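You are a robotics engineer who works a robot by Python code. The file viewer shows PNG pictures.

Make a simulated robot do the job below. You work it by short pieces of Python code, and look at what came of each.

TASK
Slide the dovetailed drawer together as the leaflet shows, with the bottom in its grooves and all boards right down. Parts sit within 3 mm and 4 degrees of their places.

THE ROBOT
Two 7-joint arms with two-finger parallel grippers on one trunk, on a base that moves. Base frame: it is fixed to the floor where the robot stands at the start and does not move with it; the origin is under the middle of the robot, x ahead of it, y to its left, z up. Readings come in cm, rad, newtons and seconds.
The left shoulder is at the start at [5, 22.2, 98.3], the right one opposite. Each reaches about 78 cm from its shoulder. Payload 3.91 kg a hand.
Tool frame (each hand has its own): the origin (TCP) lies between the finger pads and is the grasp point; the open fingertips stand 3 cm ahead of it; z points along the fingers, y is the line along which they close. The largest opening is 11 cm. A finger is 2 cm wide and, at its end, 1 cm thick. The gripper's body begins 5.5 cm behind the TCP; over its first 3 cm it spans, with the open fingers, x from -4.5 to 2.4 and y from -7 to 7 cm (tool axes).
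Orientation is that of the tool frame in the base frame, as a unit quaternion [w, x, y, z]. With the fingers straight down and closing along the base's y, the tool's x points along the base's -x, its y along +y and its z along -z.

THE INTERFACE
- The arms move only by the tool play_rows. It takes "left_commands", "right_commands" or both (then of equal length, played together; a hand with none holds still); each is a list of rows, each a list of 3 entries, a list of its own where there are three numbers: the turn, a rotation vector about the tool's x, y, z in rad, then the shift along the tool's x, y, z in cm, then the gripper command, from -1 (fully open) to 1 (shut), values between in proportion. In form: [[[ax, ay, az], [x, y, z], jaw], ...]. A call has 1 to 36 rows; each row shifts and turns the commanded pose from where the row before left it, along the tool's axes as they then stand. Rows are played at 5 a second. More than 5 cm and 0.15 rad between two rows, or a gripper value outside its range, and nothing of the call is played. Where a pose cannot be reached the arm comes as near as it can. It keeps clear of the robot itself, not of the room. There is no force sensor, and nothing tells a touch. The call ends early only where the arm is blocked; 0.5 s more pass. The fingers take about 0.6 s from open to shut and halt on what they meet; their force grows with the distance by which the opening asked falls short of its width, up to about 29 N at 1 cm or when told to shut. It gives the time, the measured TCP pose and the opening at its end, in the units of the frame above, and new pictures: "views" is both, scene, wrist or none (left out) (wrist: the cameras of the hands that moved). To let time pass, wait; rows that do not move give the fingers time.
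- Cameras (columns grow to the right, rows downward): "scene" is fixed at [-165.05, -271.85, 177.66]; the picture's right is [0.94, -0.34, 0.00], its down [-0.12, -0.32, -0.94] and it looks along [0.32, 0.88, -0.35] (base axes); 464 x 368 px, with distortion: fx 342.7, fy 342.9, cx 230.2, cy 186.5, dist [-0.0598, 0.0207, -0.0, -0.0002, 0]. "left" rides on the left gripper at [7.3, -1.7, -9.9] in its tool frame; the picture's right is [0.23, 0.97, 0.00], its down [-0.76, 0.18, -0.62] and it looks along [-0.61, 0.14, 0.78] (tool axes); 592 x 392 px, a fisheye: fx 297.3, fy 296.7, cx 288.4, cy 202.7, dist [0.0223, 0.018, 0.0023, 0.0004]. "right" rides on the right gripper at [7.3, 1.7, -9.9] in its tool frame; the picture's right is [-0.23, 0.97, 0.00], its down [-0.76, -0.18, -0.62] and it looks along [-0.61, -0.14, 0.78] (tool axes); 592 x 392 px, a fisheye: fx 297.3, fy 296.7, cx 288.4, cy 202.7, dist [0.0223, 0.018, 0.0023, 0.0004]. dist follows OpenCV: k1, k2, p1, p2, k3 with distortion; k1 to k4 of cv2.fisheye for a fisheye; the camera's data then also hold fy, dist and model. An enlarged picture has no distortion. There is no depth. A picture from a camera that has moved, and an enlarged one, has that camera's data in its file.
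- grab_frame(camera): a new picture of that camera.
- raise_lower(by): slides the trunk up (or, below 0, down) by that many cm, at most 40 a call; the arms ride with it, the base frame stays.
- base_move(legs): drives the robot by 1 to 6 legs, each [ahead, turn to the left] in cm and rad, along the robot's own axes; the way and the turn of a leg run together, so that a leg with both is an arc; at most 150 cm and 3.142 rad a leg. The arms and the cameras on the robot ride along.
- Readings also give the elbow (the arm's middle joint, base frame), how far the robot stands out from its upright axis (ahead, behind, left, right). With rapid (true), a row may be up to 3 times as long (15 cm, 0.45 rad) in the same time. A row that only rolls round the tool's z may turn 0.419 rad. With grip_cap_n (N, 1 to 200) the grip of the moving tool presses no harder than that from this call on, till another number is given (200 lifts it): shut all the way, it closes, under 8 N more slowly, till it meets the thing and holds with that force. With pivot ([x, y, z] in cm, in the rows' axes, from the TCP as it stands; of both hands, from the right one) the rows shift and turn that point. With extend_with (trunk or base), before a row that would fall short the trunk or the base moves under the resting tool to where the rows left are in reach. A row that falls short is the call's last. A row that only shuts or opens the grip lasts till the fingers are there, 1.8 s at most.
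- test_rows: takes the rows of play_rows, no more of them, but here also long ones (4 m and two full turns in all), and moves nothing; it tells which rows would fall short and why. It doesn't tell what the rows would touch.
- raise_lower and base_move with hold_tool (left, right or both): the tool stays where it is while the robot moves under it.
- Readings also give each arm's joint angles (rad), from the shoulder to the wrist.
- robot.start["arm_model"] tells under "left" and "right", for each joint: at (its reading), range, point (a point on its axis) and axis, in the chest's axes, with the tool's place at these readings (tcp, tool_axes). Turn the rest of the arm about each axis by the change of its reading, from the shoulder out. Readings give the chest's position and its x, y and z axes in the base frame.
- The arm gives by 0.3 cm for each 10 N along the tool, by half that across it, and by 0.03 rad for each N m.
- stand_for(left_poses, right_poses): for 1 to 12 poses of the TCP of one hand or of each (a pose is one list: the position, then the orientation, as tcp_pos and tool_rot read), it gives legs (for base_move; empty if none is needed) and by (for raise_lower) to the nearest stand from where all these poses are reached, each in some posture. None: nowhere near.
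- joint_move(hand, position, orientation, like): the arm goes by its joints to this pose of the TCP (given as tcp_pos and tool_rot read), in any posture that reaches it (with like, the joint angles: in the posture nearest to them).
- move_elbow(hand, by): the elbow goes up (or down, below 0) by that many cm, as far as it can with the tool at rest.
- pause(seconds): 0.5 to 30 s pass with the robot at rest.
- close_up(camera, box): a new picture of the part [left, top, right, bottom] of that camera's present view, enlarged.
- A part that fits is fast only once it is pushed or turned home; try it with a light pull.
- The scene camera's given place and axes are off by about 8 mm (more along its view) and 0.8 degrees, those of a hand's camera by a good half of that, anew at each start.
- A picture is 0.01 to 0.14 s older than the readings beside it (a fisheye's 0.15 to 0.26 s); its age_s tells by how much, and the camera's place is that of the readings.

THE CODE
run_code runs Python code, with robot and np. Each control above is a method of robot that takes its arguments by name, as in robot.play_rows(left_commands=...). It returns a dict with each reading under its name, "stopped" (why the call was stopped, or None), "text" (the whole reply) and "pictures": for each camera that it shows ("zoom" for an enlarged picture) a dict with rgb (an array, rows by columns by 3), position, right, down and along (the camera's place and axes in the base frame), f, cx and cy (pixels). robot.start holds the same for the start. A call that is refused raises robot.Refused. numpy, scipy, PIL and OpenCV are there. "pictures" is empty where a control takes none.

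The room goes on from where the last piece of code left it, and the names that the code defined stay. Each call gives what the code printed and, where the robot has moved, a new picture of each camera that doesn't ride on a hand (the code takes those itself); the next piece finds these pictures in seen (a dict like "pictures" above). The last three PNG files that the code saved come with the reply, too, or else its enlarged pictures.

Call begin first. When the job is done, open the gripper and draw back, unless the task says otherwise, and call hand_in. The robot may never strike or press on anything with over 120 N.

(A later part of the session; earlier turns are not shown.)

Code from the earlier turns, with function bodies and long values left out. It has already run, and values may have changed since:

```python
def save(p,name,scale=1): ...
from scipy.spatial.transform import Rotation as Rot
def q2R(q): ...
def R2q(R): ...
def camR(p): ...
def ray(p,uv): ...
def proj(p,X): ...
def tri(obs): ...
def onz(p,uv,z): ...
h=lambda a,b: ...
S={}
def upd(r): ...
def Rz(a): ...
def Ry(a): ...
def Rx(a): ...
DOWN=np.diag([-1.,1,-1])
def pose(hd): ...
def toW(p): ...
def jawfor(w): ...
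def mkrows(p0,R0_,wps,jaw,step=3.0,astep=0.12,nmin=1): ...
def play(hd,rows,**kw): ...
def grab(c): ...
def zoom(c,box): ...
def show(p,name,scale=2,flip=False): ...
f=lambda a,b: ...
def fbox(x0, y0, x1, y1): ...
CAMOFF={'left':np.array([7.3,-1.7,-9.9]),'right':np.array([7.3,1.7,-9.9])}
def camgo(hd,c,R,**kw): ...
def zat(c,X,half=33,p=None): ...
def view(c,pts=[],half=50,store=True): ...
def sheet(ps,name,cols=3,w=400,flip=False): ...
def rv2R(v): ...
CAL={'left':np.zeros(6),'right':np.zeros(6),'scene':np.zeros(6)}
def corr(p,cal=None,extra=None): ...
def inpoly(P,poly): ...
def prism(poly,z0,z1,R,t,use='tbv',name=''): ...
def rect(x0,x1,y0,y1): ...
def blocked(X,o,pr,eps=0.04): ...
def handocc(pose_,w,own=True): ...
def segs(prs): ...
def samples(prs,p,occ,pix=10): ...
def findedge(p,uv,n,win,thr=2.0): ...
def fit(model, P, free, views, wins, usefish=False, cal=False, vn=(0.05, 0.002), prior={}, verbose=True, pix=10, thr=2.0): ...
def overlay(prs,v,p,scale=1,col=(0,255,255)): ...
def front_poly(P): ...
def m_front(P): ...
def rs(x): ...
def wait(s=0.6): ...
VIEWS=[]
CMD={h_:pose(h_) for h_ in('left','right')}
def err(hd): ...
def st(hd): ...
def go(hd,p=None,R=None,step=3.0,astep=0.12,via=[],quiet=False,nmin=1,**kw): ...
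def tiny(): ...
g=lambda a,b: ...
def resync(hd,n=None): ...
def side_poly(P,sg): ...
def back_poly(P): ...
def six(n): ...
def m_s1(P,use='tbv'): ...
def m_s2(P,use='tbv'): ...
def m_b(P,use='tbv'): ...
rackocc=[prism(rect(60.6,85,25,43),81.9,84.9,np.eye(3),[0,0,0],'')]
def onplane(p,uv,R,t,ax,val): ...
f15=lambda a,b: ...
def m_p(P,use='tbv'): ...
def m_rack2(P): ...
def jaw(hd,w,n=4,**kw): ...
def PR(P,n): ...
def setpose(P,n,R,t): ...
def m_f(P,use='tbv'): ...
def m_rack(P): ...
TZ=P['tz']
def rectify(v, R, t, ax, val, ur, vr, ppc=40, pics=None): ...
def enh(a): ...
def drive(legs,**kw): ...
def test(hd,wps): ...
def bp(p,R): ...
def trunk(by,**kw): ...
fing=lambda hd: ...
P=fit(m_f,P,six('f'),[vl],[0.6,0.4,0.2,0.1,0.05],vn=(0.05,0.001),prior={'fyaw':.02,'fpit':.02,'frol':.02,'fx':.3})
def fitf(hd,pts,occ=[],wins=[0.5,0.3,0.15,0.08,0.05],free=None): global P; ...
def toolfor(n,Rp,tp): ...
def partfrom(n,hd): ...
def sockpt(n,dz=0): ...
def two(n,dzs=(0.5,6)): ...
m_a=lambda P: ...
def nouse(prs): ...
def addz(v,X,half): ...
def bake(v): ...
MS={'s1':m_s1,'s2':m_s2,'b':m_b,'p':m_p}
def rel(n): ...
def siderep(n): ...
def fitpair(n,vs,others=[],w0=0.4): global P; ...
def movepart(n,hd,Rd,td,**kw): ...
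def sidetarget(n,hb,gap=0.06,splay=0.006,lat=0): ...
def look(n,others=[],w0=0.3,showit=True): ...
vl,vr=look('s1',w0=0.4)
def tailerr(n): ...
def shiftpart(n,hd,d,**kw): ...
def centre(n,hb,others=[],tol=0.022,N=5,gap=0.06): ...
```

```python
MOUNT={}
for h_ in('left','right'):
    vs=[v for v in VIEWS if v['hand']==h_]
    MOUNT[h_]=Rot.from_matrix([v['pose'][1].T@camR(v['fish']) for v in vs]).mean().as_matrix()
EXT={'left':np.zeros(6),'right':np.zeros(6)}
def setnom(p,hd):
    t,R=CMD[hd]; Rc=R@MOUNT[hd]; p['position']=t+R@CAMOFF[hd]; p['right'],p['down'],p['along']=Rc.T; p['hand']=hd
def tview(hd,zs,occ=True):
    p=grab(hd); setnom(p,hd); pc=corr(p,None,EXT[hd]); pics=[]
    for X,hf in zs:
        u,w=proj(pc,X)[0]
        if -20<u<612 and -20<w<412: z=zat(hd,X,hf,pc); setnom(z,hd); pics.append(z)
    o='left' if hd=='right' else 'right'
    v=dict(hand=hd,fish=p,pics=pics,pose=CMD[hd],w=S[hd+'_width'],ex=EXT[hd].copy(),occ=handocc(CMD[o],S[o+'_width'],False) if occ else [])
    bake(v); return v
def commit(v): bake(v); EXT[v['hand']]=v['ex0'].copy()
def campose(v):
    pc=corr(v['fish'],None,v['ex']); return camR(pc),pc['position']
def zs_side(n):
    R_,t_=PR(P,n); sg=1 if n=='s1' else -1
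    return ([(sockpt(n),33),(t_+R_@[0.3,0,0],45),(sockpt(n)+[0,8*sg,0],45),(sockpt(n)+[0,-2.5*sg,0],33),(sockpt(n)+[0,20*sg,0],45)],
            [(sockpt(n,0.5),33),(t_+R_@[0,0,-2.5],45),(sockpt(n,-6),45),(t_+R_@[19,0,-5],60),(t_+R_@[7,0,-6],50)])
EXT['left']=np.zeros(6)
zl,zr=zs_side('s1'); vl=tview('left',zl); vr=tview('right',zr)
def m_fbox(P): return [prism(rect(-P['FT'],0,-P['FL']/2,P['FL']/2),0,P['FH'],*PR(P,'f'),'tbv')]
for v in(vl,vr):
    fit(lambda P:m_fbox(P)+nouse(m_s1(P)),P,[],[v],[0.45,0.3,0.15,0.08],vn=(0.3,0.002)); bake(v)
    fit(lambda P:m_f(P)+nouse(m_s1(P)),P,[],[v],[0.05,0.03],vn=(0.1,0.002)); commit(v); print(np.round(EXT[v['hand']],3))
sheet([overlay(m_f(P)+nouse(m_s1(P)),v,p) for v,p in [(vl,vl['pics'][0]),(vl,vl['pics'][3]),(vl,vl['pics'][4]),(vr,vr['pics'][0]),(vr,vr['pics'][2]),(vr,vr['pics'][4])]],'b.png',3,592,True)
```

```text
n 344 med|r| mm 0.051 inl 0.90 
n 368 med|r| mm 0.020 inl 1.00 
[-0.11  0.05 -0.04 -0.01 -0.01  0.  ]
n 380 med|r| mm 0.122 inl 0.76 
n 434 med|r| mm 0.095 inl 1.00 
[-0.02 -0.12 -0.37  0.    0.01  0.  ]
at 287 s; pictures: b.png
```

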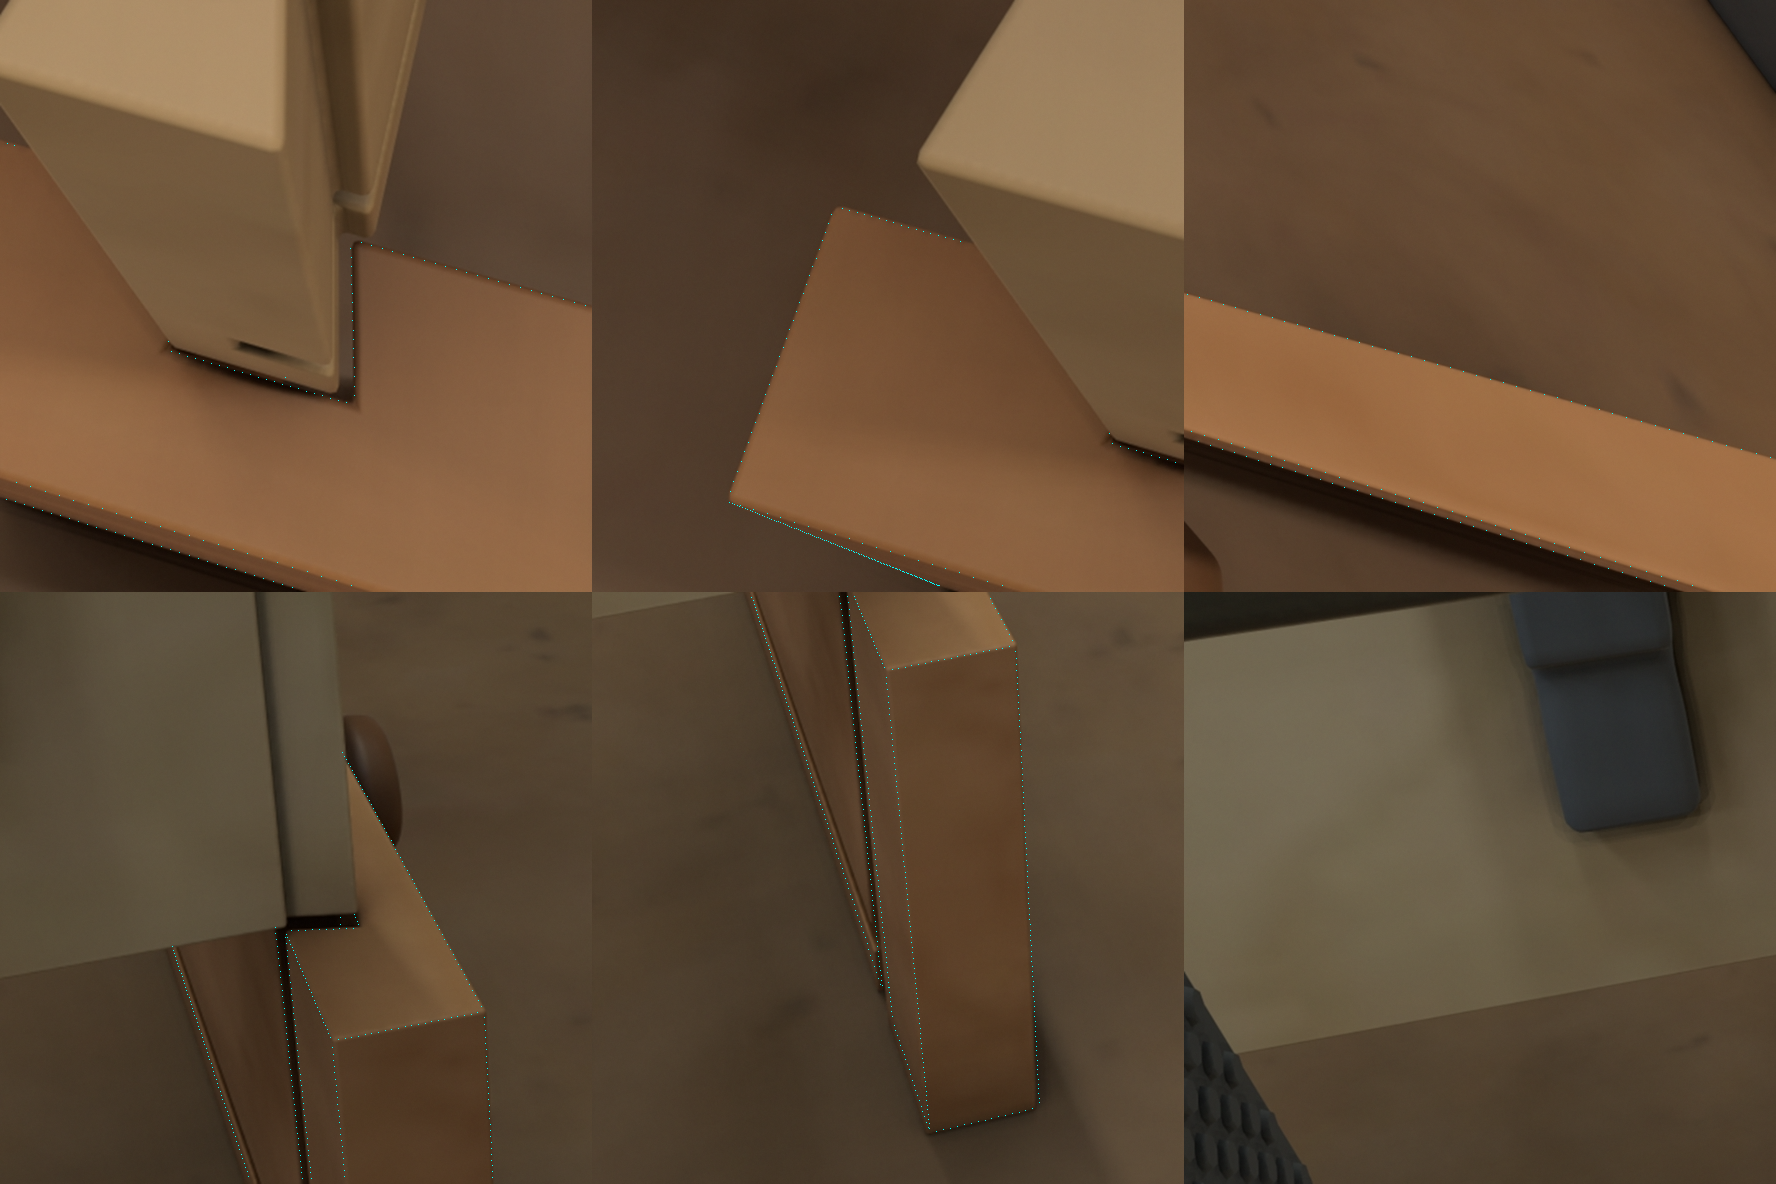

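```python
def pri6(n,t=0.3,a=0.01): return {k:(a if k[-3:] in('yaw','pit','rol') else t) for k in six(n)}
R_,t_=PR(P,'s1'); Rf,tf=PR(P,'f'); setpose(P,'s1',Rf,tf+Rf@[0.05,P['Fs']+0.06,P['SH']+P['FH']+0.2])
P=fit(lambda P:nouse(m_f(P))+m_s1(P),P,six('s1'),[vl],[0.15,0.1,0.06,0.03],vn=(0.003,0.0001),prior=pri6('s1',0.2,0.005)); siderep('s1')
P=fit(m_a,P,six('s1'),[vl,vr],[0.15,0.1,0.05,0.03],vn=(0.15,0.003),prior=pri6('s1'),pix=7); siderep('s1')
commit(vl);commit(vr); print(np.round(EXT['left'],3),np.round(EXT['right'],3))
sheet([overlay(m_a(P),v,p) for v,p in [(vl,vl['pics'][0]),(vl,vl['pics'][1]),(vl,vl['pics'][3]),(vr,vr['pics'][0]),(vr,vr['pics'][2]),(vr,vr['pics'][3])]],'b.png',3,592,True)
```

```text
n 787 med|r| mm 0.048 inl 0.99 s1x=79.736(0.005) s1y=-12.053(0.005) s1z=98.999(0.020) s1yaw=-0.008(0.002) s1pit=-0.001(0.001) s1rol=0.002(0.001)
s1 tail bottom (gap,lat,z) [0.039, 0.061, 9.081] top [0.048, 0.078, 17.081] dado top [19.5, -0.088, 17.057] rot mrad [-2.2  1.2 -8.4]
n 2451 med|r| mm 0.054 inl 1.00 s1x=79.733(0.003) s1y=-12.078(0.013) s1z=98.950(0.016) s1yaw=-0.008(0.001) s1pit=-0.003(0.000) s1rol=0.006(0.001)
s1 tail bottom (gap,lat,z) [0.026, 0.054, 9.032] top [0.051, 0.103, 17.032] dado top [19.503, -0.055, 16.972] rot mrad [-6.1  3.1 -7.9]
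[-0.08  0.04 -0.03 -0.01 -0.01  0.  ] [-0.05 -0.03 -0.24  0.01  0.01 -0.01]
at 287 s; pictures: b.png
```

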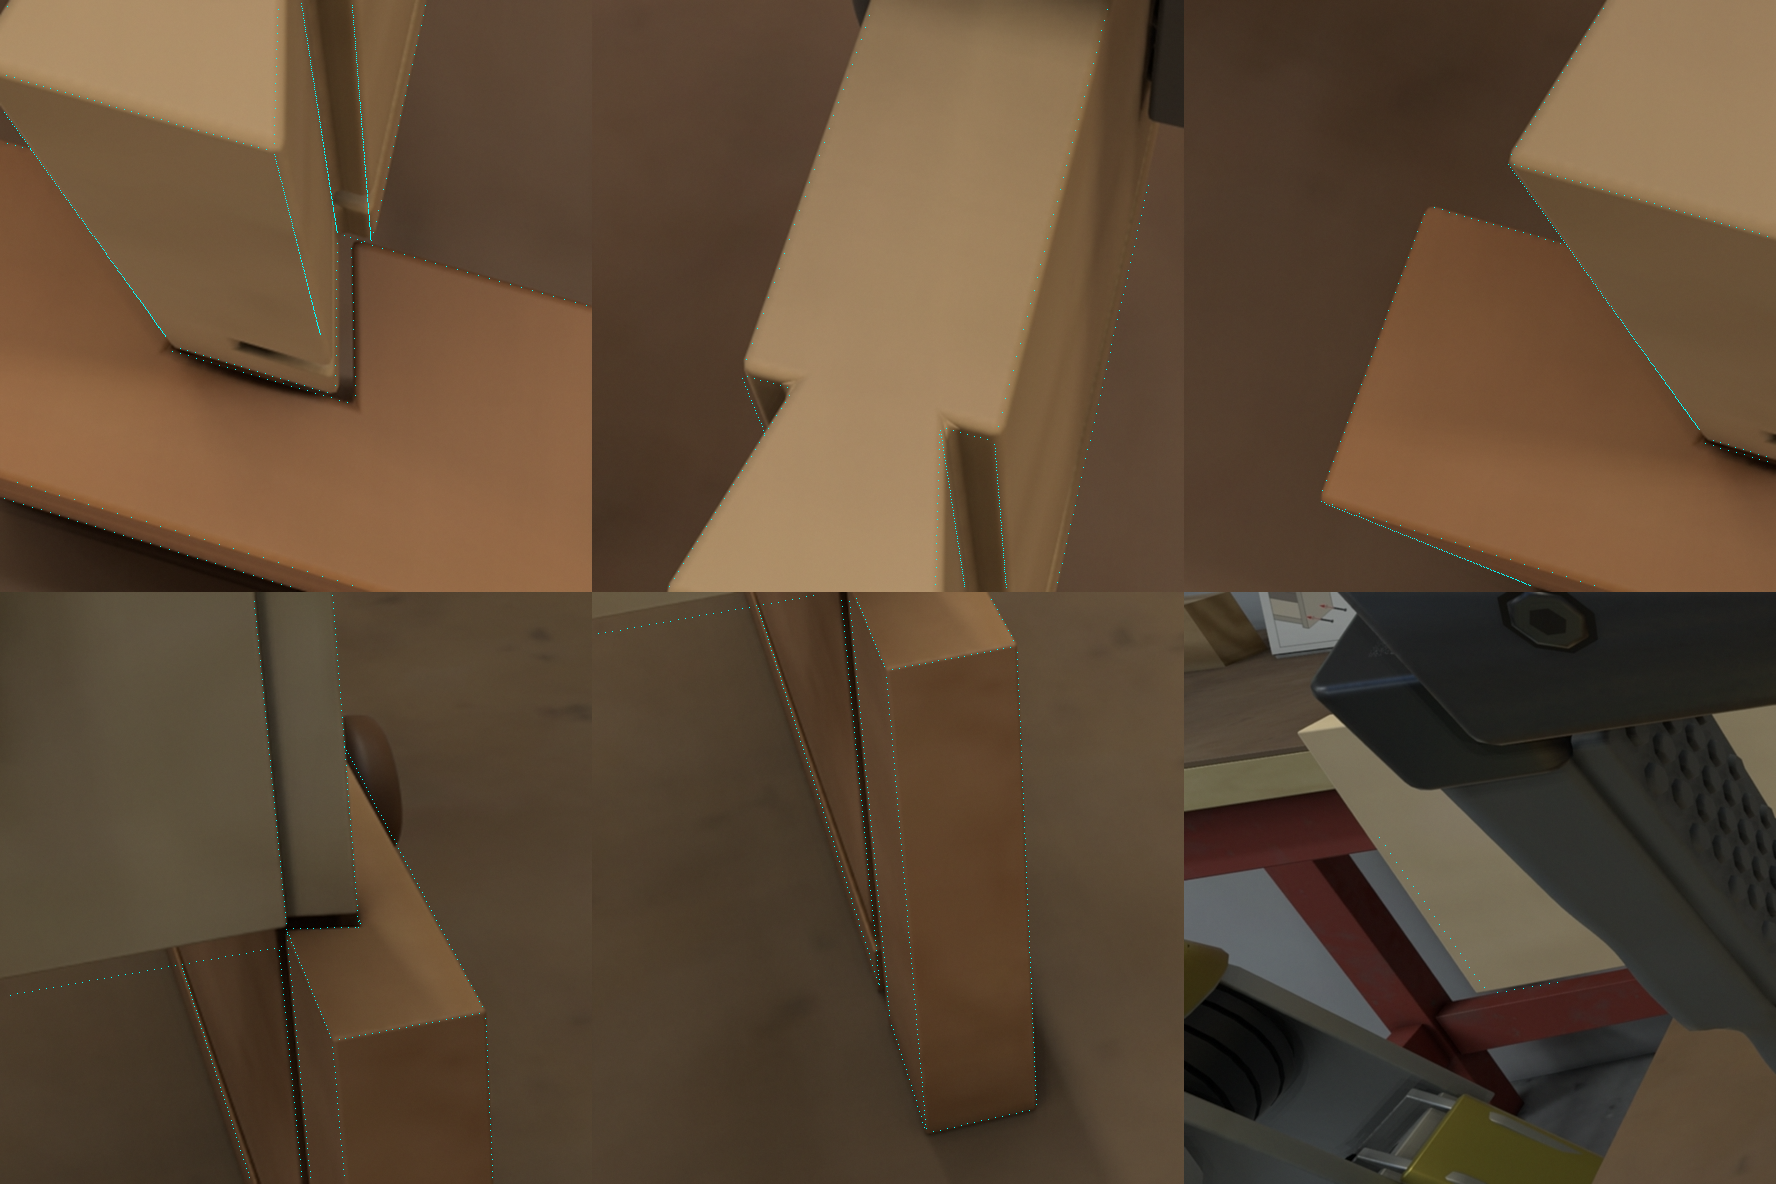

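```python
P['s1z']+=0.3
pr=pri6('s1'); pr.update(ST=.03,Sw=.03,Sn=.03,Sd=.03,SH=.05)
P=fit(m_a,P,six('s1')+['ST','Sw','Sn','Sd','SH'],[vl,vr],[0.2,0.15,0.1,0.05,0.03],vn=(0.15,0.003),prior=pr,pix=7); siderep('s1')
commit(vl);commit(vr); print(np.round(EXT['left'],3).tolist(),np.round(EXT['right'],3).tolist())
sheet([overlay(m_a(P),v,p) for v,p in [(vl,vl['pics'][0]),(vl,vl['pics'][1]),(vr,vr['pics'][0])]],'b.png',3,592,True)
```

```text
n 2606 med|r| mm 0.032 inl 1.00 s1x=79.779(0.006) s1y=-12.031(0.014) s1z=99.197(0.026) s1yaw=0.002(0.001) s1pit=-0.000(0.001) s1rol=0.001(0.001) ST=1.126(0.005) Sw=1.113(0.005) Sn=0.668(0.006) Sd=0.917(0.003) SH=7.988(0.030)
s1 tail bottom (gap,lat,z) [0.003, 0.04, 9.291] top [0.005, 0.051, 17.278] dado top [19.458, 0.096, 17.272] rot mrad [-1.3  0.3  2.3]
[-0.097, 0.046, -0.034, -0.005, -0.006, 0.003] [-0.072, 0.075, -0.122, 0.01, 0.007, -0.005]
at 287 s; pictures: b.png
```

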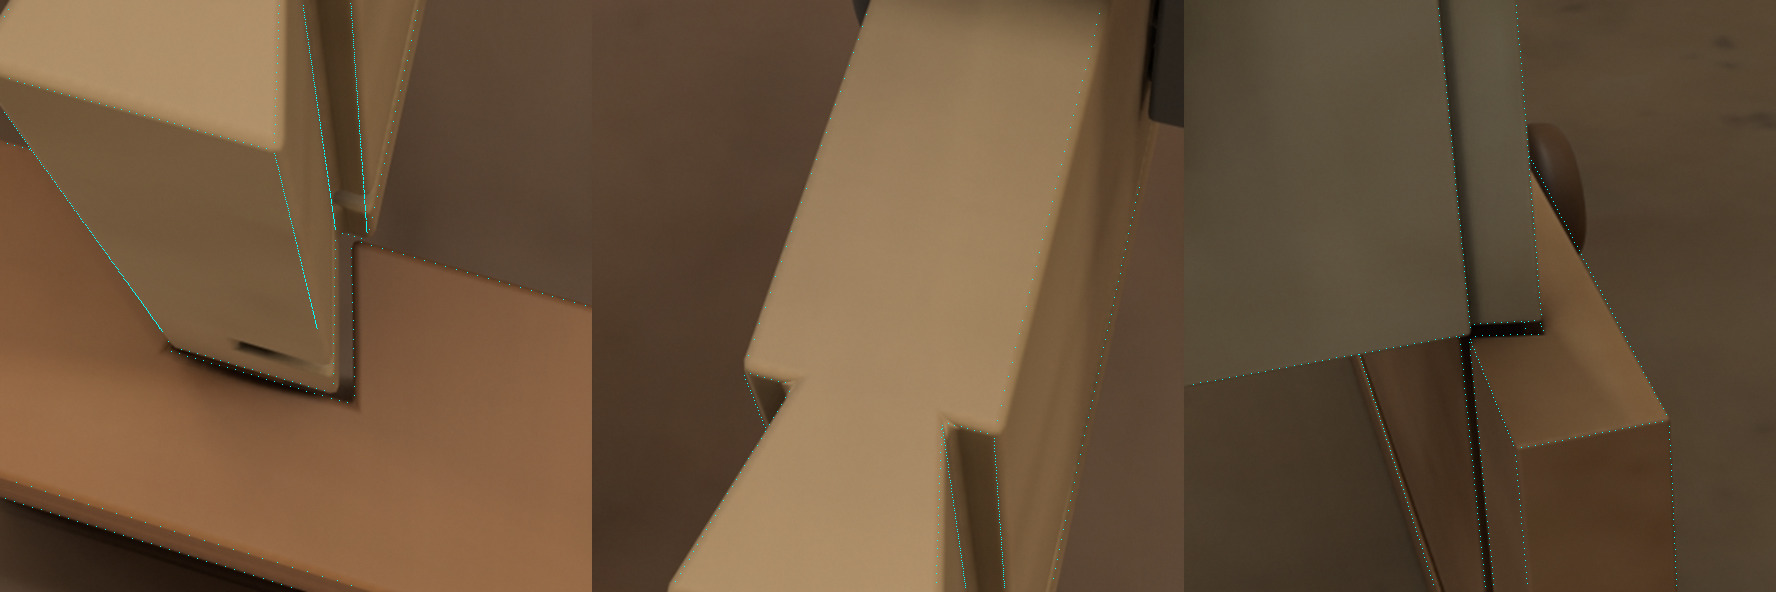

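```python
def track(n,zs,others=[],wins=[0.14,0.09,0.05,0.03],showk=[(0,0),(1,0),(1,2)],extra=[],rep=None,hd='left'):
    global P
    ref=lambda P:m_f(P)+sum([MS[k](P) for k in others],[])
    vs=[tview('left',zs[0]),tview('right',zs[1])]; own=vs[0 if hd=='left' else 1]
    R0c,t0c=campose(own); R_,t_=PR(P,n)
    fit(lambda P:ref(P)+nouse(MS[n](P)),P,[],[own],wins,vn=(0.08,0.002),verbose=False)
    R1c,t1c=campose(own); dR=R1c@R0c.T; setpose(P,n,dR@R_,t1c+dR@(t_-t0c)); bake(own)
    P=fit(lambda P:ref(P)+MS[n](P),P,six(n)+extra,vs,wins,vn=(0.03,0.001),prior=pri6(n,0.1,0.004),pix=7)
    for v in vs: commit(v)
    (rep or siderep)(n)
    m=ref(P)+MS[n](P)
    sheet([overlay(m,vs[a],vs[a]['pics'][min(b,len(vs[a]['pics'])-1)]) for a,b in showk],'b.png',3,592,True)
    return vs
e=np.array([0.055,0,P['FH']+0.12])-tailerr('s1'); print(e)
shiftpart('s1','left',PR(P,'f')[0]@e,step=0.2,nmin=2); wait(); vs=track('s1',zs_side('s1'))
```

```text
[ 0.05 -0.04 -0.04]
left p [ 75.19 -11.97  97.68] err [0.12 0.07 0.12] [-0.  2. -5.] w 1.17 q [ 2.   -0.29 -2.04  0.96 -0.89  1.38  1.08] elb [ 60.  12. 121.] 
n 2872 med|r| mm 0.036 inl 1.00 s1x=79.796(0.003) s1y=-12.016(0.007) s1z=99.217(0.005) s1yaw=-0.000(0.001) s1pit=0.001(0.000) s1rol=-0.001(0.001)
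s1 tail bottom (gap,lat,z) [-0.012, 0.031, 9.311] top [-0.012, 0.036, 17.299] dado top [19.44, 0.087, 17.298] rot mrad [-0.7  0.   2.6]
at 288 s; pictures: scene, b.png
```

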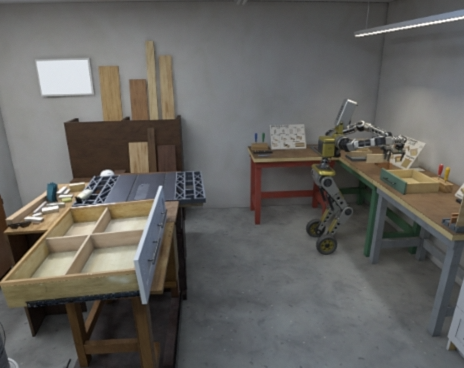

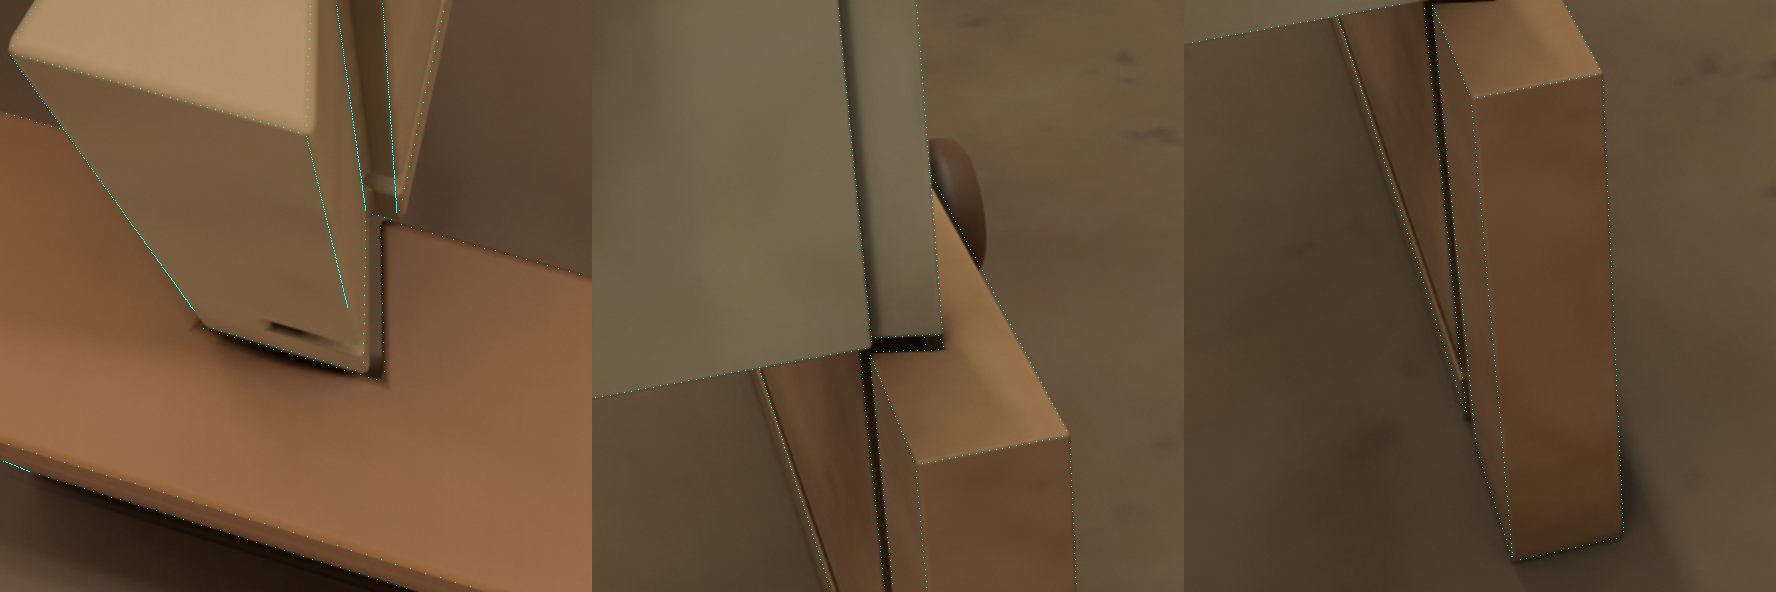

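```python
def redo(n,d,hd='left',back=np.array([0,0,1.5])):
    t,R=CMD[hd]; R_,t_=PR(P,n)
    go(hd,t+d+back,R,step=0.75,quiet=True); go(hd,t+d,R,step=0.25,quiet=True); setpose(P,n,R_,t_+d); wait()
redo('s1',np.zeros(3)); vs=track('s1',zs_side('s1'))
for i in range(3):
    e=np.array([0.055,0,P['FH']+0.18])-tailerr('s1'); print(e)
    if np.all(abs(e[:2])<0.02): break
    redo('s1',PR(P,'f')[0]@e); vs=track('s1',zs_side('s1'))
```

```text
n 2799 med|r| mm 0.034 inl 1.00 s1x=79.752(0.003) s1y=-12.019(0.007) s1z=99.057(0.005) s1yaw=-0.000(0.001) s1pit=-0.000(0.000) s1rol=0.000(0.001)
s1 tail bottom (gap,lat,z) [0.032, 0.035, 9.15] top [0.033, 0.04, 17.138] dado top [19.485, 0.086, 17.136] rot mrad [-0.6  0.1  2.3]
[ 0.02 -0.03  0.16]
n 2808 med|r| mm 0.038 inl 0.99 s1x=79.586(0.003) s1y=-11.981(0.007) s1z=99.302(0.006) s1yaw=-0.002(0.001) s1pit=0.001(0.000) s1rol=-0.001(0.001)
s1 tail bottom (gap,lat,z) [0.135, -0.006, 9.399] top [0.199, 0.003, 17.387] dado top [19.65, 0.003, 17.229] rot mrad [-1.   7.9  0. ]
[-0.08  0.01 -0.09]
n 2840 med|r| mm 0.040 inl 0.99 s1x=79.780(0.003) s1y=-11.974(0.007) s1z=99.160(0.006) s1yaw=0.002(0.001) s1pit=-0.001(0.000) s1rol=0.000(0.001)
s1 tail bottom (gap,lat,z) [-0.0, -0.017, 9.254] top [0.005, -0.006, 17.242] dado top [19.457, 0.036, 17.23] rot mrad [-1.3  0.6  2.1]
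[0.06 0.02 0.06]
n 2811 med|r| mm 0.034 inl 1.00 s1x=79.703(0.003) s1y=-12.016(0.007) s1z=99.184(0.005) s1yaw=-0.000(0.001) s1pit=-0.000(0.000) s1rol=-0.000(0.001)
s1 tail bottom (gap,lat,z) [0.079, 0.03, 9.278] top [0.081, 0.036, 17.265] dado top [19.534, 0.077, 17.258] rot mrad [-0.8  0.4  2. ]
at 300 s; pictures: scene, b.png
```

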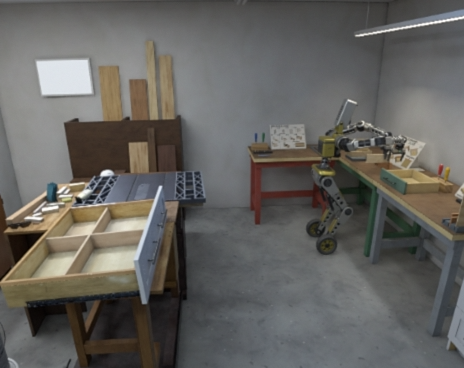

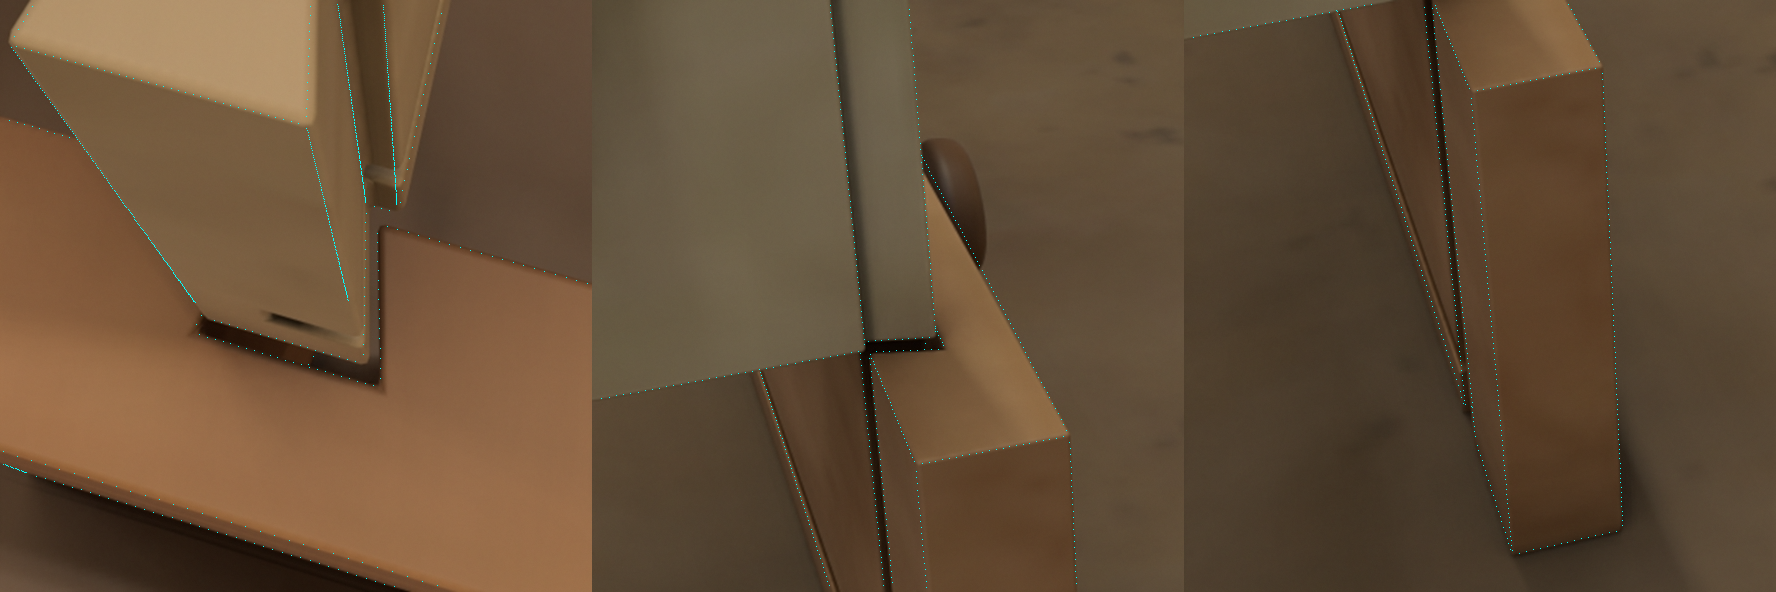

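```python
redo('s1',PR(P,'f')[0]@np.array([-0.03,-0.025,0]))
shiftpart('s1','left',[0,0,-0.6],step=0.12); wait(); vs=track('s1',zs_side('s1'),wins=[0.2,0.12,0.06,0.03])
```

```text
left p [ 75.13 -11.83  97.13] err [0.03 0.17 0.04] [ 2.  2. -5.] w 1.17 q [ 1.98 -0.28 -2.03  0.98 -0.91  1.37  1.09] elb [ 60.  12. 120.] 
n 2785 med|r| mm 0.035 inl 0.99 s1x=79.691(0.003) s1y=-12.010(0.007) s1z=98.644(0.005) s1yaw=0.000(0.001) s1pit=0.000(0.000) s1rol=-0.000(0.001)
s1 tail bottom (gap,lat,z) [0.094, 0.02, 8.737] top [0.094, 0.03, 16.725] dado top [19.546, 0.096, 16.727] rot mrad [-1.3 -0.1  3.3]
at 306 s; pictures: scene, b.png
```

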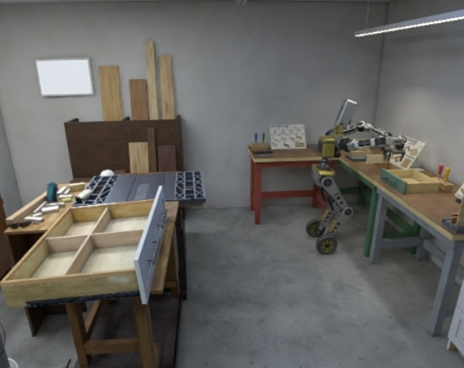

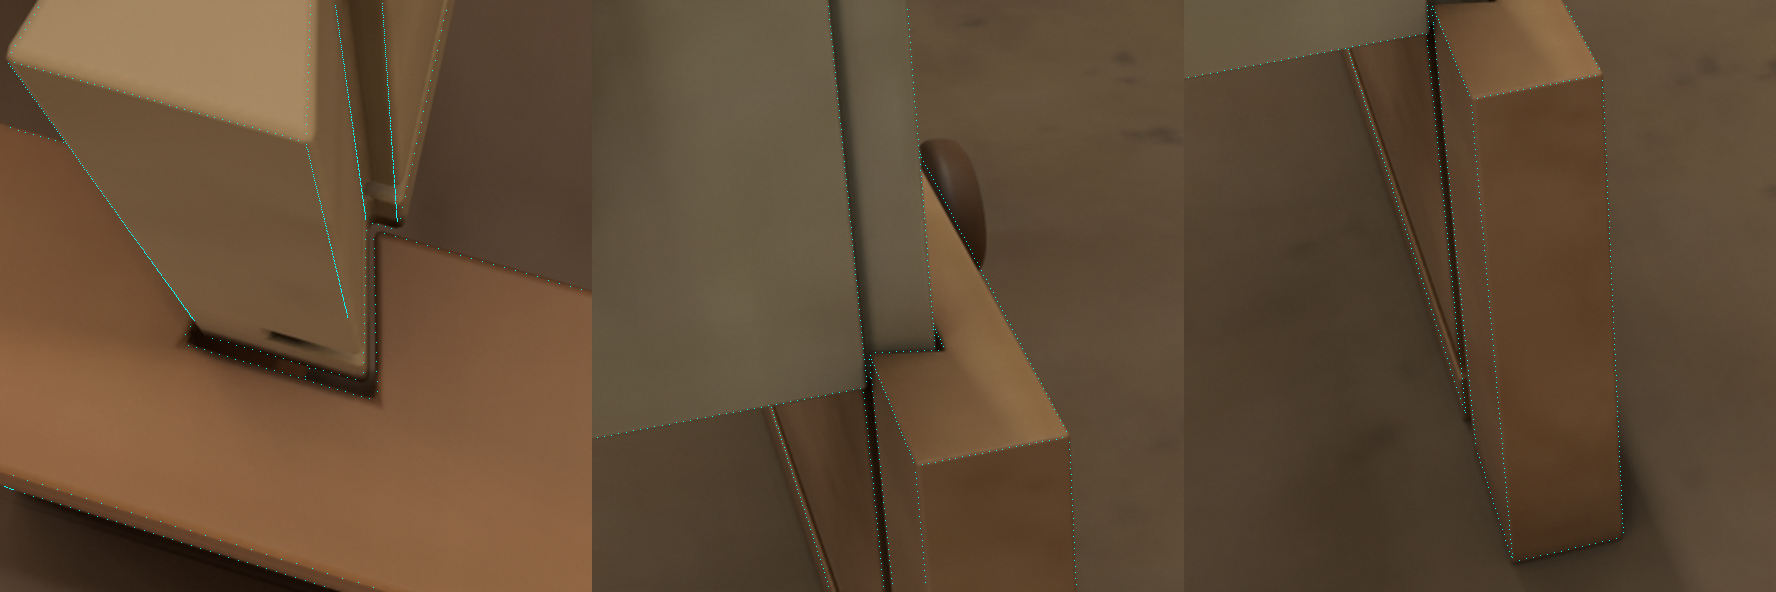

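```python
for dz in (1.8,2.5,2.5):
    e=np.array([0.06,0,0])-tailerr('s1'); e[2]=-dz; e[:2]=np.clip(e[:2],-0.05,0.05)
    shiftpart('s1','left',PR(P,'f')[0]@e,step=0.25); wait(); z0=P['s1z']; vs=track('s1',zs_side('s1'),wins=[0.2,0.12,0.06,0.03])
    if abs(err('left')[2])>0.4 or abs(P['s1z']-z0)>0.2: print('check'); break
```

```text
left p [ 75.1  -11.96  95.34] err [-0.03  0.03  0.05] [-0.  2. -5.] w 1.17 q [ 1.95 -0.28 -2.04  0.99 -0.93  1.34  1.1 ] elb [ 61.  13. 120.] 
n 2474 med|r| mm 0.038 inl 0.99 s1x=79.766(0.003) s1y=-11.960(0.006) s1z=96.817(0.005) s1yaw=0.000(0.001) s1pit=0.000(0.001) s1rol=-0.000(0.001)
s1 tail bottom (gap,lat,z) [0.022, -0.032, 6.91] top [0.018, -0.021, 14.898] dado top [19.471, 0.032, 14.908] rot mrad [-1.4 -0.5  2.6]
left p [ 75.16 -11.93  92.73] err [ 0.07  0.09 -0.06] [-0.  2. -5.] w 1.17 q [ 1.88 -0.28 -2.04  1.   -1.    1.3   1.12] elb [ 62.  13. 118.] 
n 2413 med|r| mm 0.056 inl 0.99 s1x=79.710(0.002) s1y=-12.010(0.004) s1z=94.176(0.005) s1yaw=-0.002(0.001) s1pit=0.004(0.001) s1rol=0.001(0.001)
s1 tail bottom (gap,lat,z) [0.108, 0.018, 4.268] top [0.074, 0.031, 12.255] dado top [19.526, 0.037, 12.339] rot mrad [-1.6 -4.2  0.3]
left p [ 75.17 -11.94  90.15] err [ 0.03  0.07 -0.14] [-0.  2. -5.] w 1.17 q [ 1.84 -0.29 -2.07  1.   -1.03  1.26  1.13] elb [ 62.  12. 117.] 
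n 1973 med|r| mm 0.067 inl 0.97 s1x=79.743(0.002) s1y=-11.972(0.004) s1z=91.680(0.005) s1yaw=0.004(0.001) s1pit=-0.002(0.001) s1rol=0.007(0.001)
s1 tail bottom (gap,lat,z) [0.06, -0.057, 1.773] top [0.041, -0.008, 9.76] dado top [19.494, 0.048, 9.807] rot mrad [-6.2 -2.4  2.8]
at 314 s; pictures: scene, b.png
```

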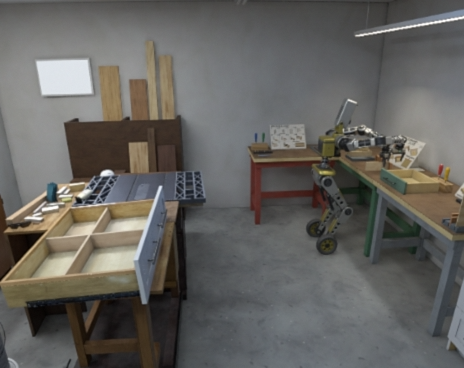

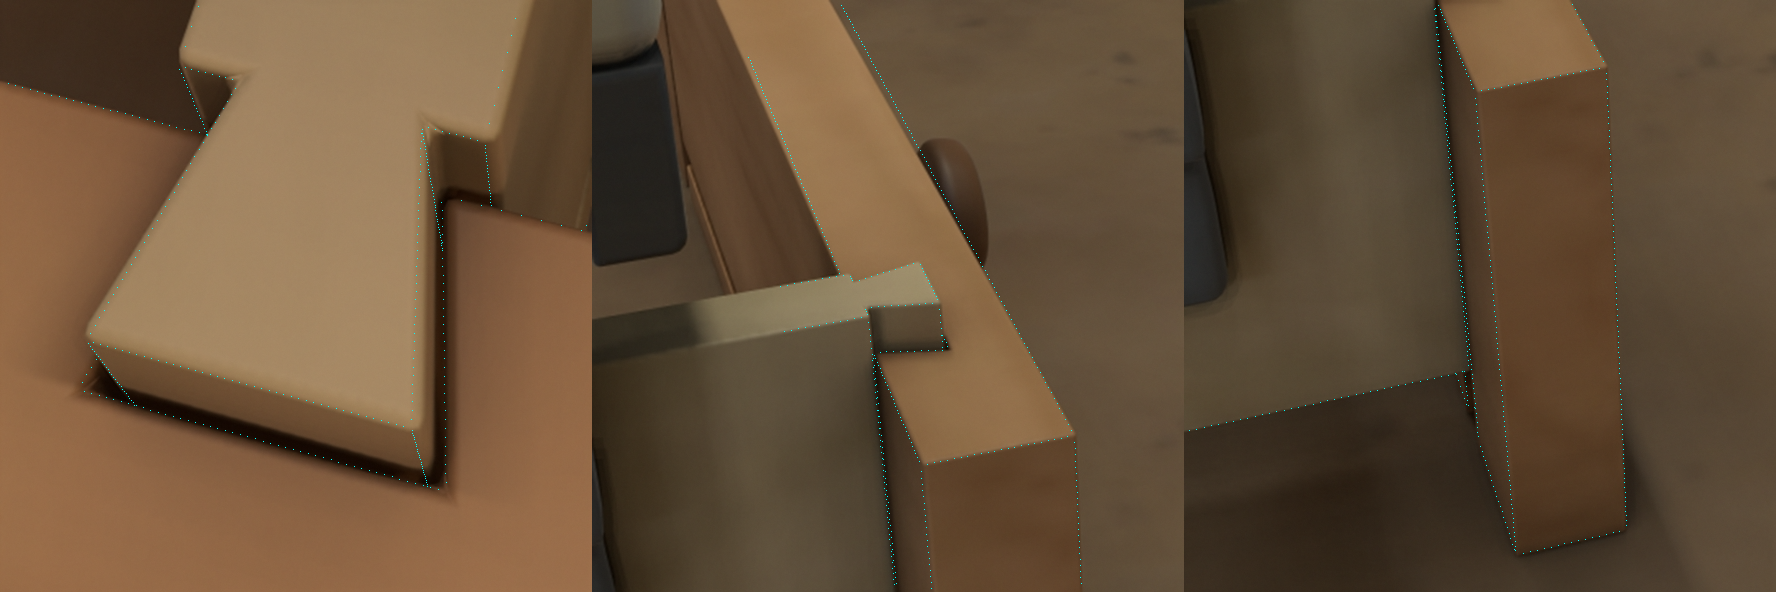

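```python
shiftpart('s1','left',[0,0,-1.4],step=0.25); shiftpart('s1','left',[0,0,-0.55],step=0.1); wait()
P['s1z']=TZ+8.0
vs=track('s1',zs_side('s1'),wins=[0.2,0.12,0.06,0.03])
```

```text
left p [ 75.1  -11.89  88.84] err [-0.04  0.11 -0.05] [ 0.  0. -5.] w 1.17 q [ 1.8  -0.29 -2.06  1.   -1.07  1.25  1.14] elb [ 62.  12. 116.] 
left p [ 74.99 -11.88  88.4 ] err [-0.14  0.12  0.06] [-1.  4. -5.] w 1.17 q [ 1.79 -0.29 -2.06  0.99 -1.07  1.25  1.14] elb [ 62.  12. 115.] 
n 1932 med|r| mm 0.049 inl 0.98 s1x=79.633(0.003) s1y=-11.992(0.003) s1z=89.828(0.005) s1yaw=-0.002(0.001) s1pit=-0.002(0.001) s1rol=-0.002(0.001)
s1 tail bottom (gap,lat,z) [0.168, -0.033, -0.079] top [0.151, 0.013, 7.908] dado top [19.604, 0.036, 7.95] rot mrad [-5.8 -2.1  1.1]
at 318 s; pictures: scene, b.png
```

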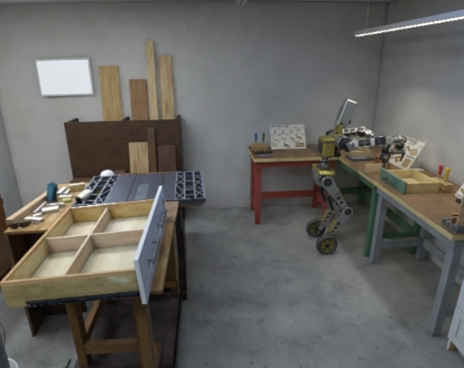

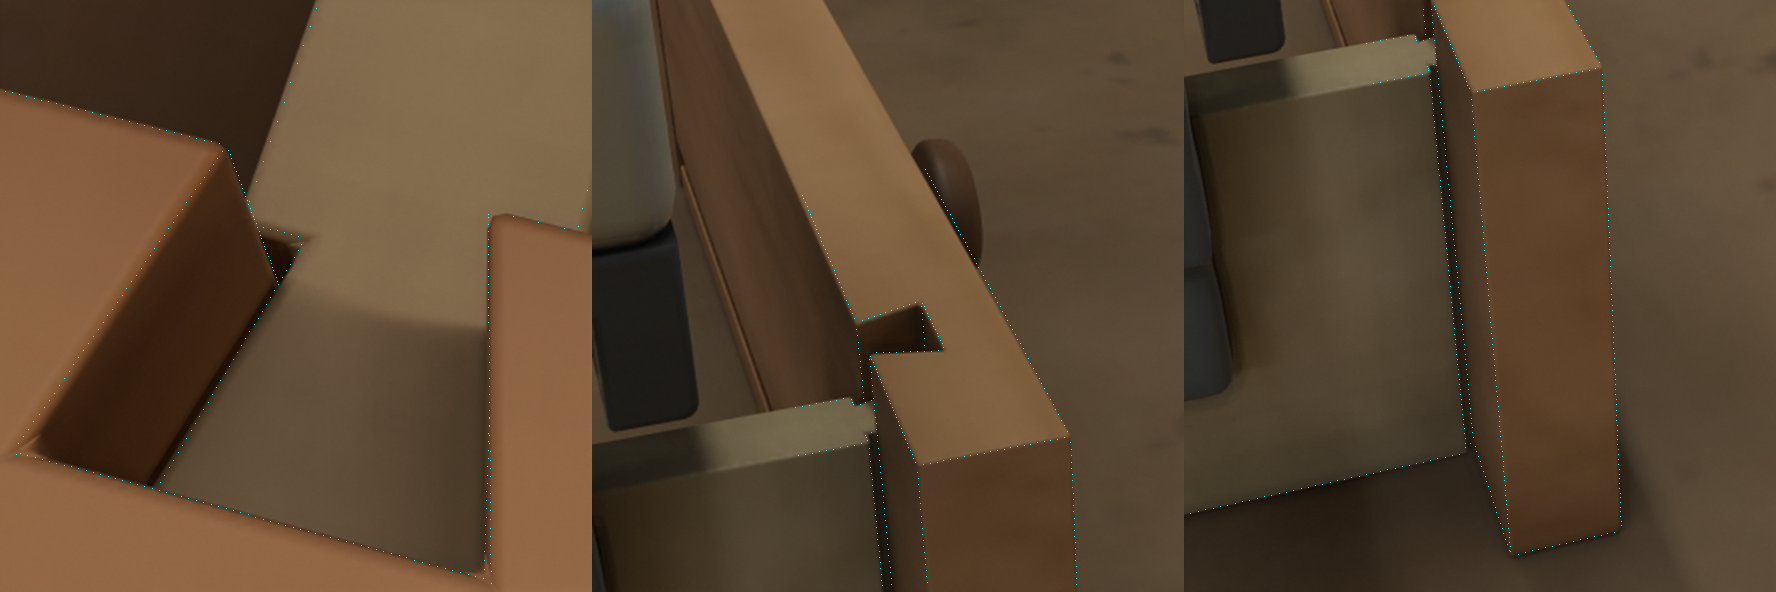

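```python
shiftpart('s1','left',[0.14,0,0.03],step=0.05); wait()
vs=track('s1',zs_side('s1'),wins=[0.2,0.12,0.06,0.03])
jaw('left',1.8,3); jaw('left',3.2,3)
go('left',CMD['left'][0]+[0,0,7],step=0.8); wait()
zl,zr=zs_side('s1'); zl=[(sockpt('s1'),33),(sockpt('s1')+[-5,0,-1],45),(sockpt('s1')+[0,10,0],45),(sockpt('s1')+[0,22,0],45)]
vs=[tview('left',zl),tview('right',zr)]
P=fit(m_a,P,six('s1'),vs,[0.25,0.15,0.08,0.04],vn=(0.1,0.003),prior=pri6('s1',0.1,0.005),pix=7); siderep('s1')
for v in vs: commit(v)
sheet([overlay(m_a(P),v,v['fish'],1.5) for v in vs],'b.png',2,888,True)
```

```text
left p [ 75.22 -11.89  88.31] err [-0.06  0.11 -0.06] [-0.  2. -5.] w 1.17 q [ 1.79 -0.29 -2.06  0.99 -1.07  1.25  1.14] elb [ 62.  13. 116.] 
n 1947 med|r| mm 0.048 inl 0.98 s1x=79.725(0.003) s1y=-11.991(0.004) s1z=89.822(0.006) s1yaw=-0.002(0.001) s1pit=0.000(0.001) s1rol=-0.000(0.001)
s1 tail bottom (gap,lat,z) [0.068, -0.037, -0.085] top [0.06, 0.012, 7.902] dado top [19.512, -0.013, 7.923] rot mrad [-6.2 -1.  -1.3]
left p [ 75.22 -11.89  88.31] err [-0.06  0.11 -0.06] [-0.  2. -5.] w 1.76 q [ 1.79 -0.29 -2.06  0.99 -1.07  1.25  1.14] elb [ 62.  13. 116.] 
left p [ 75.22 -11.89  88.31] err [-0.06  0.11 -0.06] [-0.  2. -5.] w 3.15 q [ 1.79 -0.29 -2.06  0.99 -1.07  1.25  1.14] elb [ 62.  13. 116.] 
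left p [ 75.21 -11.88  95.38] err [-0.07  0.12  0.01] [-0.  2. -5.] w 3.15 q [ 1.91 -0.27 -1.98  0.98 -1.02  1.37  1.12] elb [ 61.  13. 119.] 
n 2444 med|r| mm 0.078 inl 0.88 s1x=79.729(0.003) s1y=-11.987(0.005) s1z=89.831(0.005) s1yaw=-0.005(0.001) s1pit=-0.000(0.001) s1rol=-0.001(0.001)
s1 tail bottom (gap,lat,z) [0.059, -0.031, -0.076] top [0.056, 0.011, 7.912] dado top [19.508, -0.08, 7.919] rot mrad [-5.1 -0.4 -4.6]
at 324 s; pictures: scene, b.png
```

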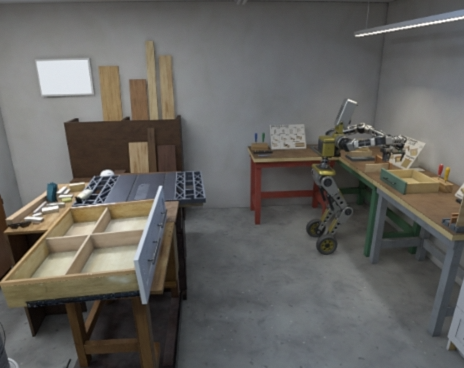

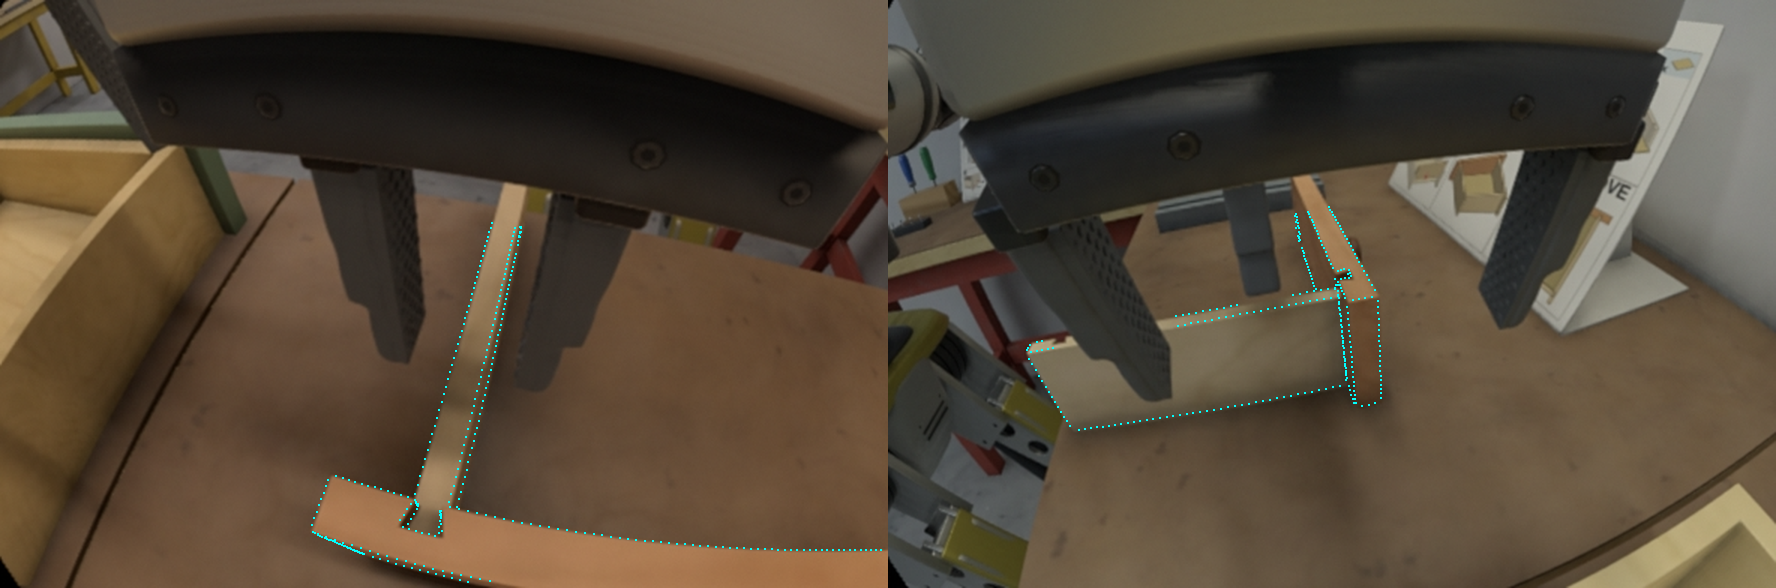

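```python
go('left',[73,0,104],step=2)
go('left',[70,18,106],Rz(0.010)@DOWN,via=[([71,10,105],Rz(1.6)@DOWN)])
R2_,t2=PR(P,'s2'); gp=t2+R2_@[4.8,0.0,-1.6]; RG=Rz(0.010)@DOWN
go('left',gp+[0,-1,14],RG); go('left',gp+[0,0,10],RG,step=1.5); go('left',gp+[0,0,6],RG,step=1); wait()
v=view('left',[t2+[0,0,-2],t2+[0,4.8,-2],t2+[6,0,0],t2+[12,4.8,0]],50,False)
mr=lambda P:m_s2(P,'tv')+m_b(P,'tv')+rackocc+m_p(P,'tv')
Q=fit(mr,P,[],[v],[0.4,0.2,0.1,0.05],vn=(0.3,0.002)); dd=campose(v)[1]-corr(v['fish'])['position']+v['fish']['position']-CMD['left'][0]-CMD['left'][1]@CAMOFF['left']; print('true-cmd',dd,v['ex'][3:]*1000)
overlay(mr(P),v,v['fish'],1.5).rotate(180).save('a.png')
```

```text
left p [ 73.02   0.08 103.97] err [ 0.02  0.08 -0.03] [-0.  2. -5.] w 3.15 q [ 2.14  0.16 -1.92  1.46 -0.98  1.43  1.15] elb [ 60.  26. 126.] 
left p [ 70.    18.02 106.08] err [-0.    0.02  0.08] [-4. -3. -4.] w 3.15 q [ 1.95  0.78 -1.56  1.84 -1.23  1.76 -2.05] elb [ 55.  42. 119.] 
left p [ 67.34  31.27 103.04] err [-0.04  0.26 -0.07] [-6. -3. -2.] w 3.15 q [ 1.94  1.2  -1.6   1.95 -1.32  1.81 -2.36] elb [ 46.  49. 115.] 
left p [67.39 32.01 99.07] err [ 0.01 -0.   -0.04] [-4. -3. -2.] w 3.15 q [ 1.86  1.24 -1.63  1.99 -1.4   1.72 -2.39] elb [ 45.  50. 113.] 
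left p [67.24 32.19 95.11] err [-0.14  0.17 -0.  ] [-4. -3. -2.] w 3.15 q [ 1.77  1.27 -1.66  2.02 -1.47  1.63 -2.38] elb [ 45.  50. 112.] 
n 473 med|r| mm 0.112 inl 0.76 
true-cmd [-0.13 -0.03 -0.07] [-1.69 -0.45  2.6 ]
at 336 s; pictures: scene, a.png
```

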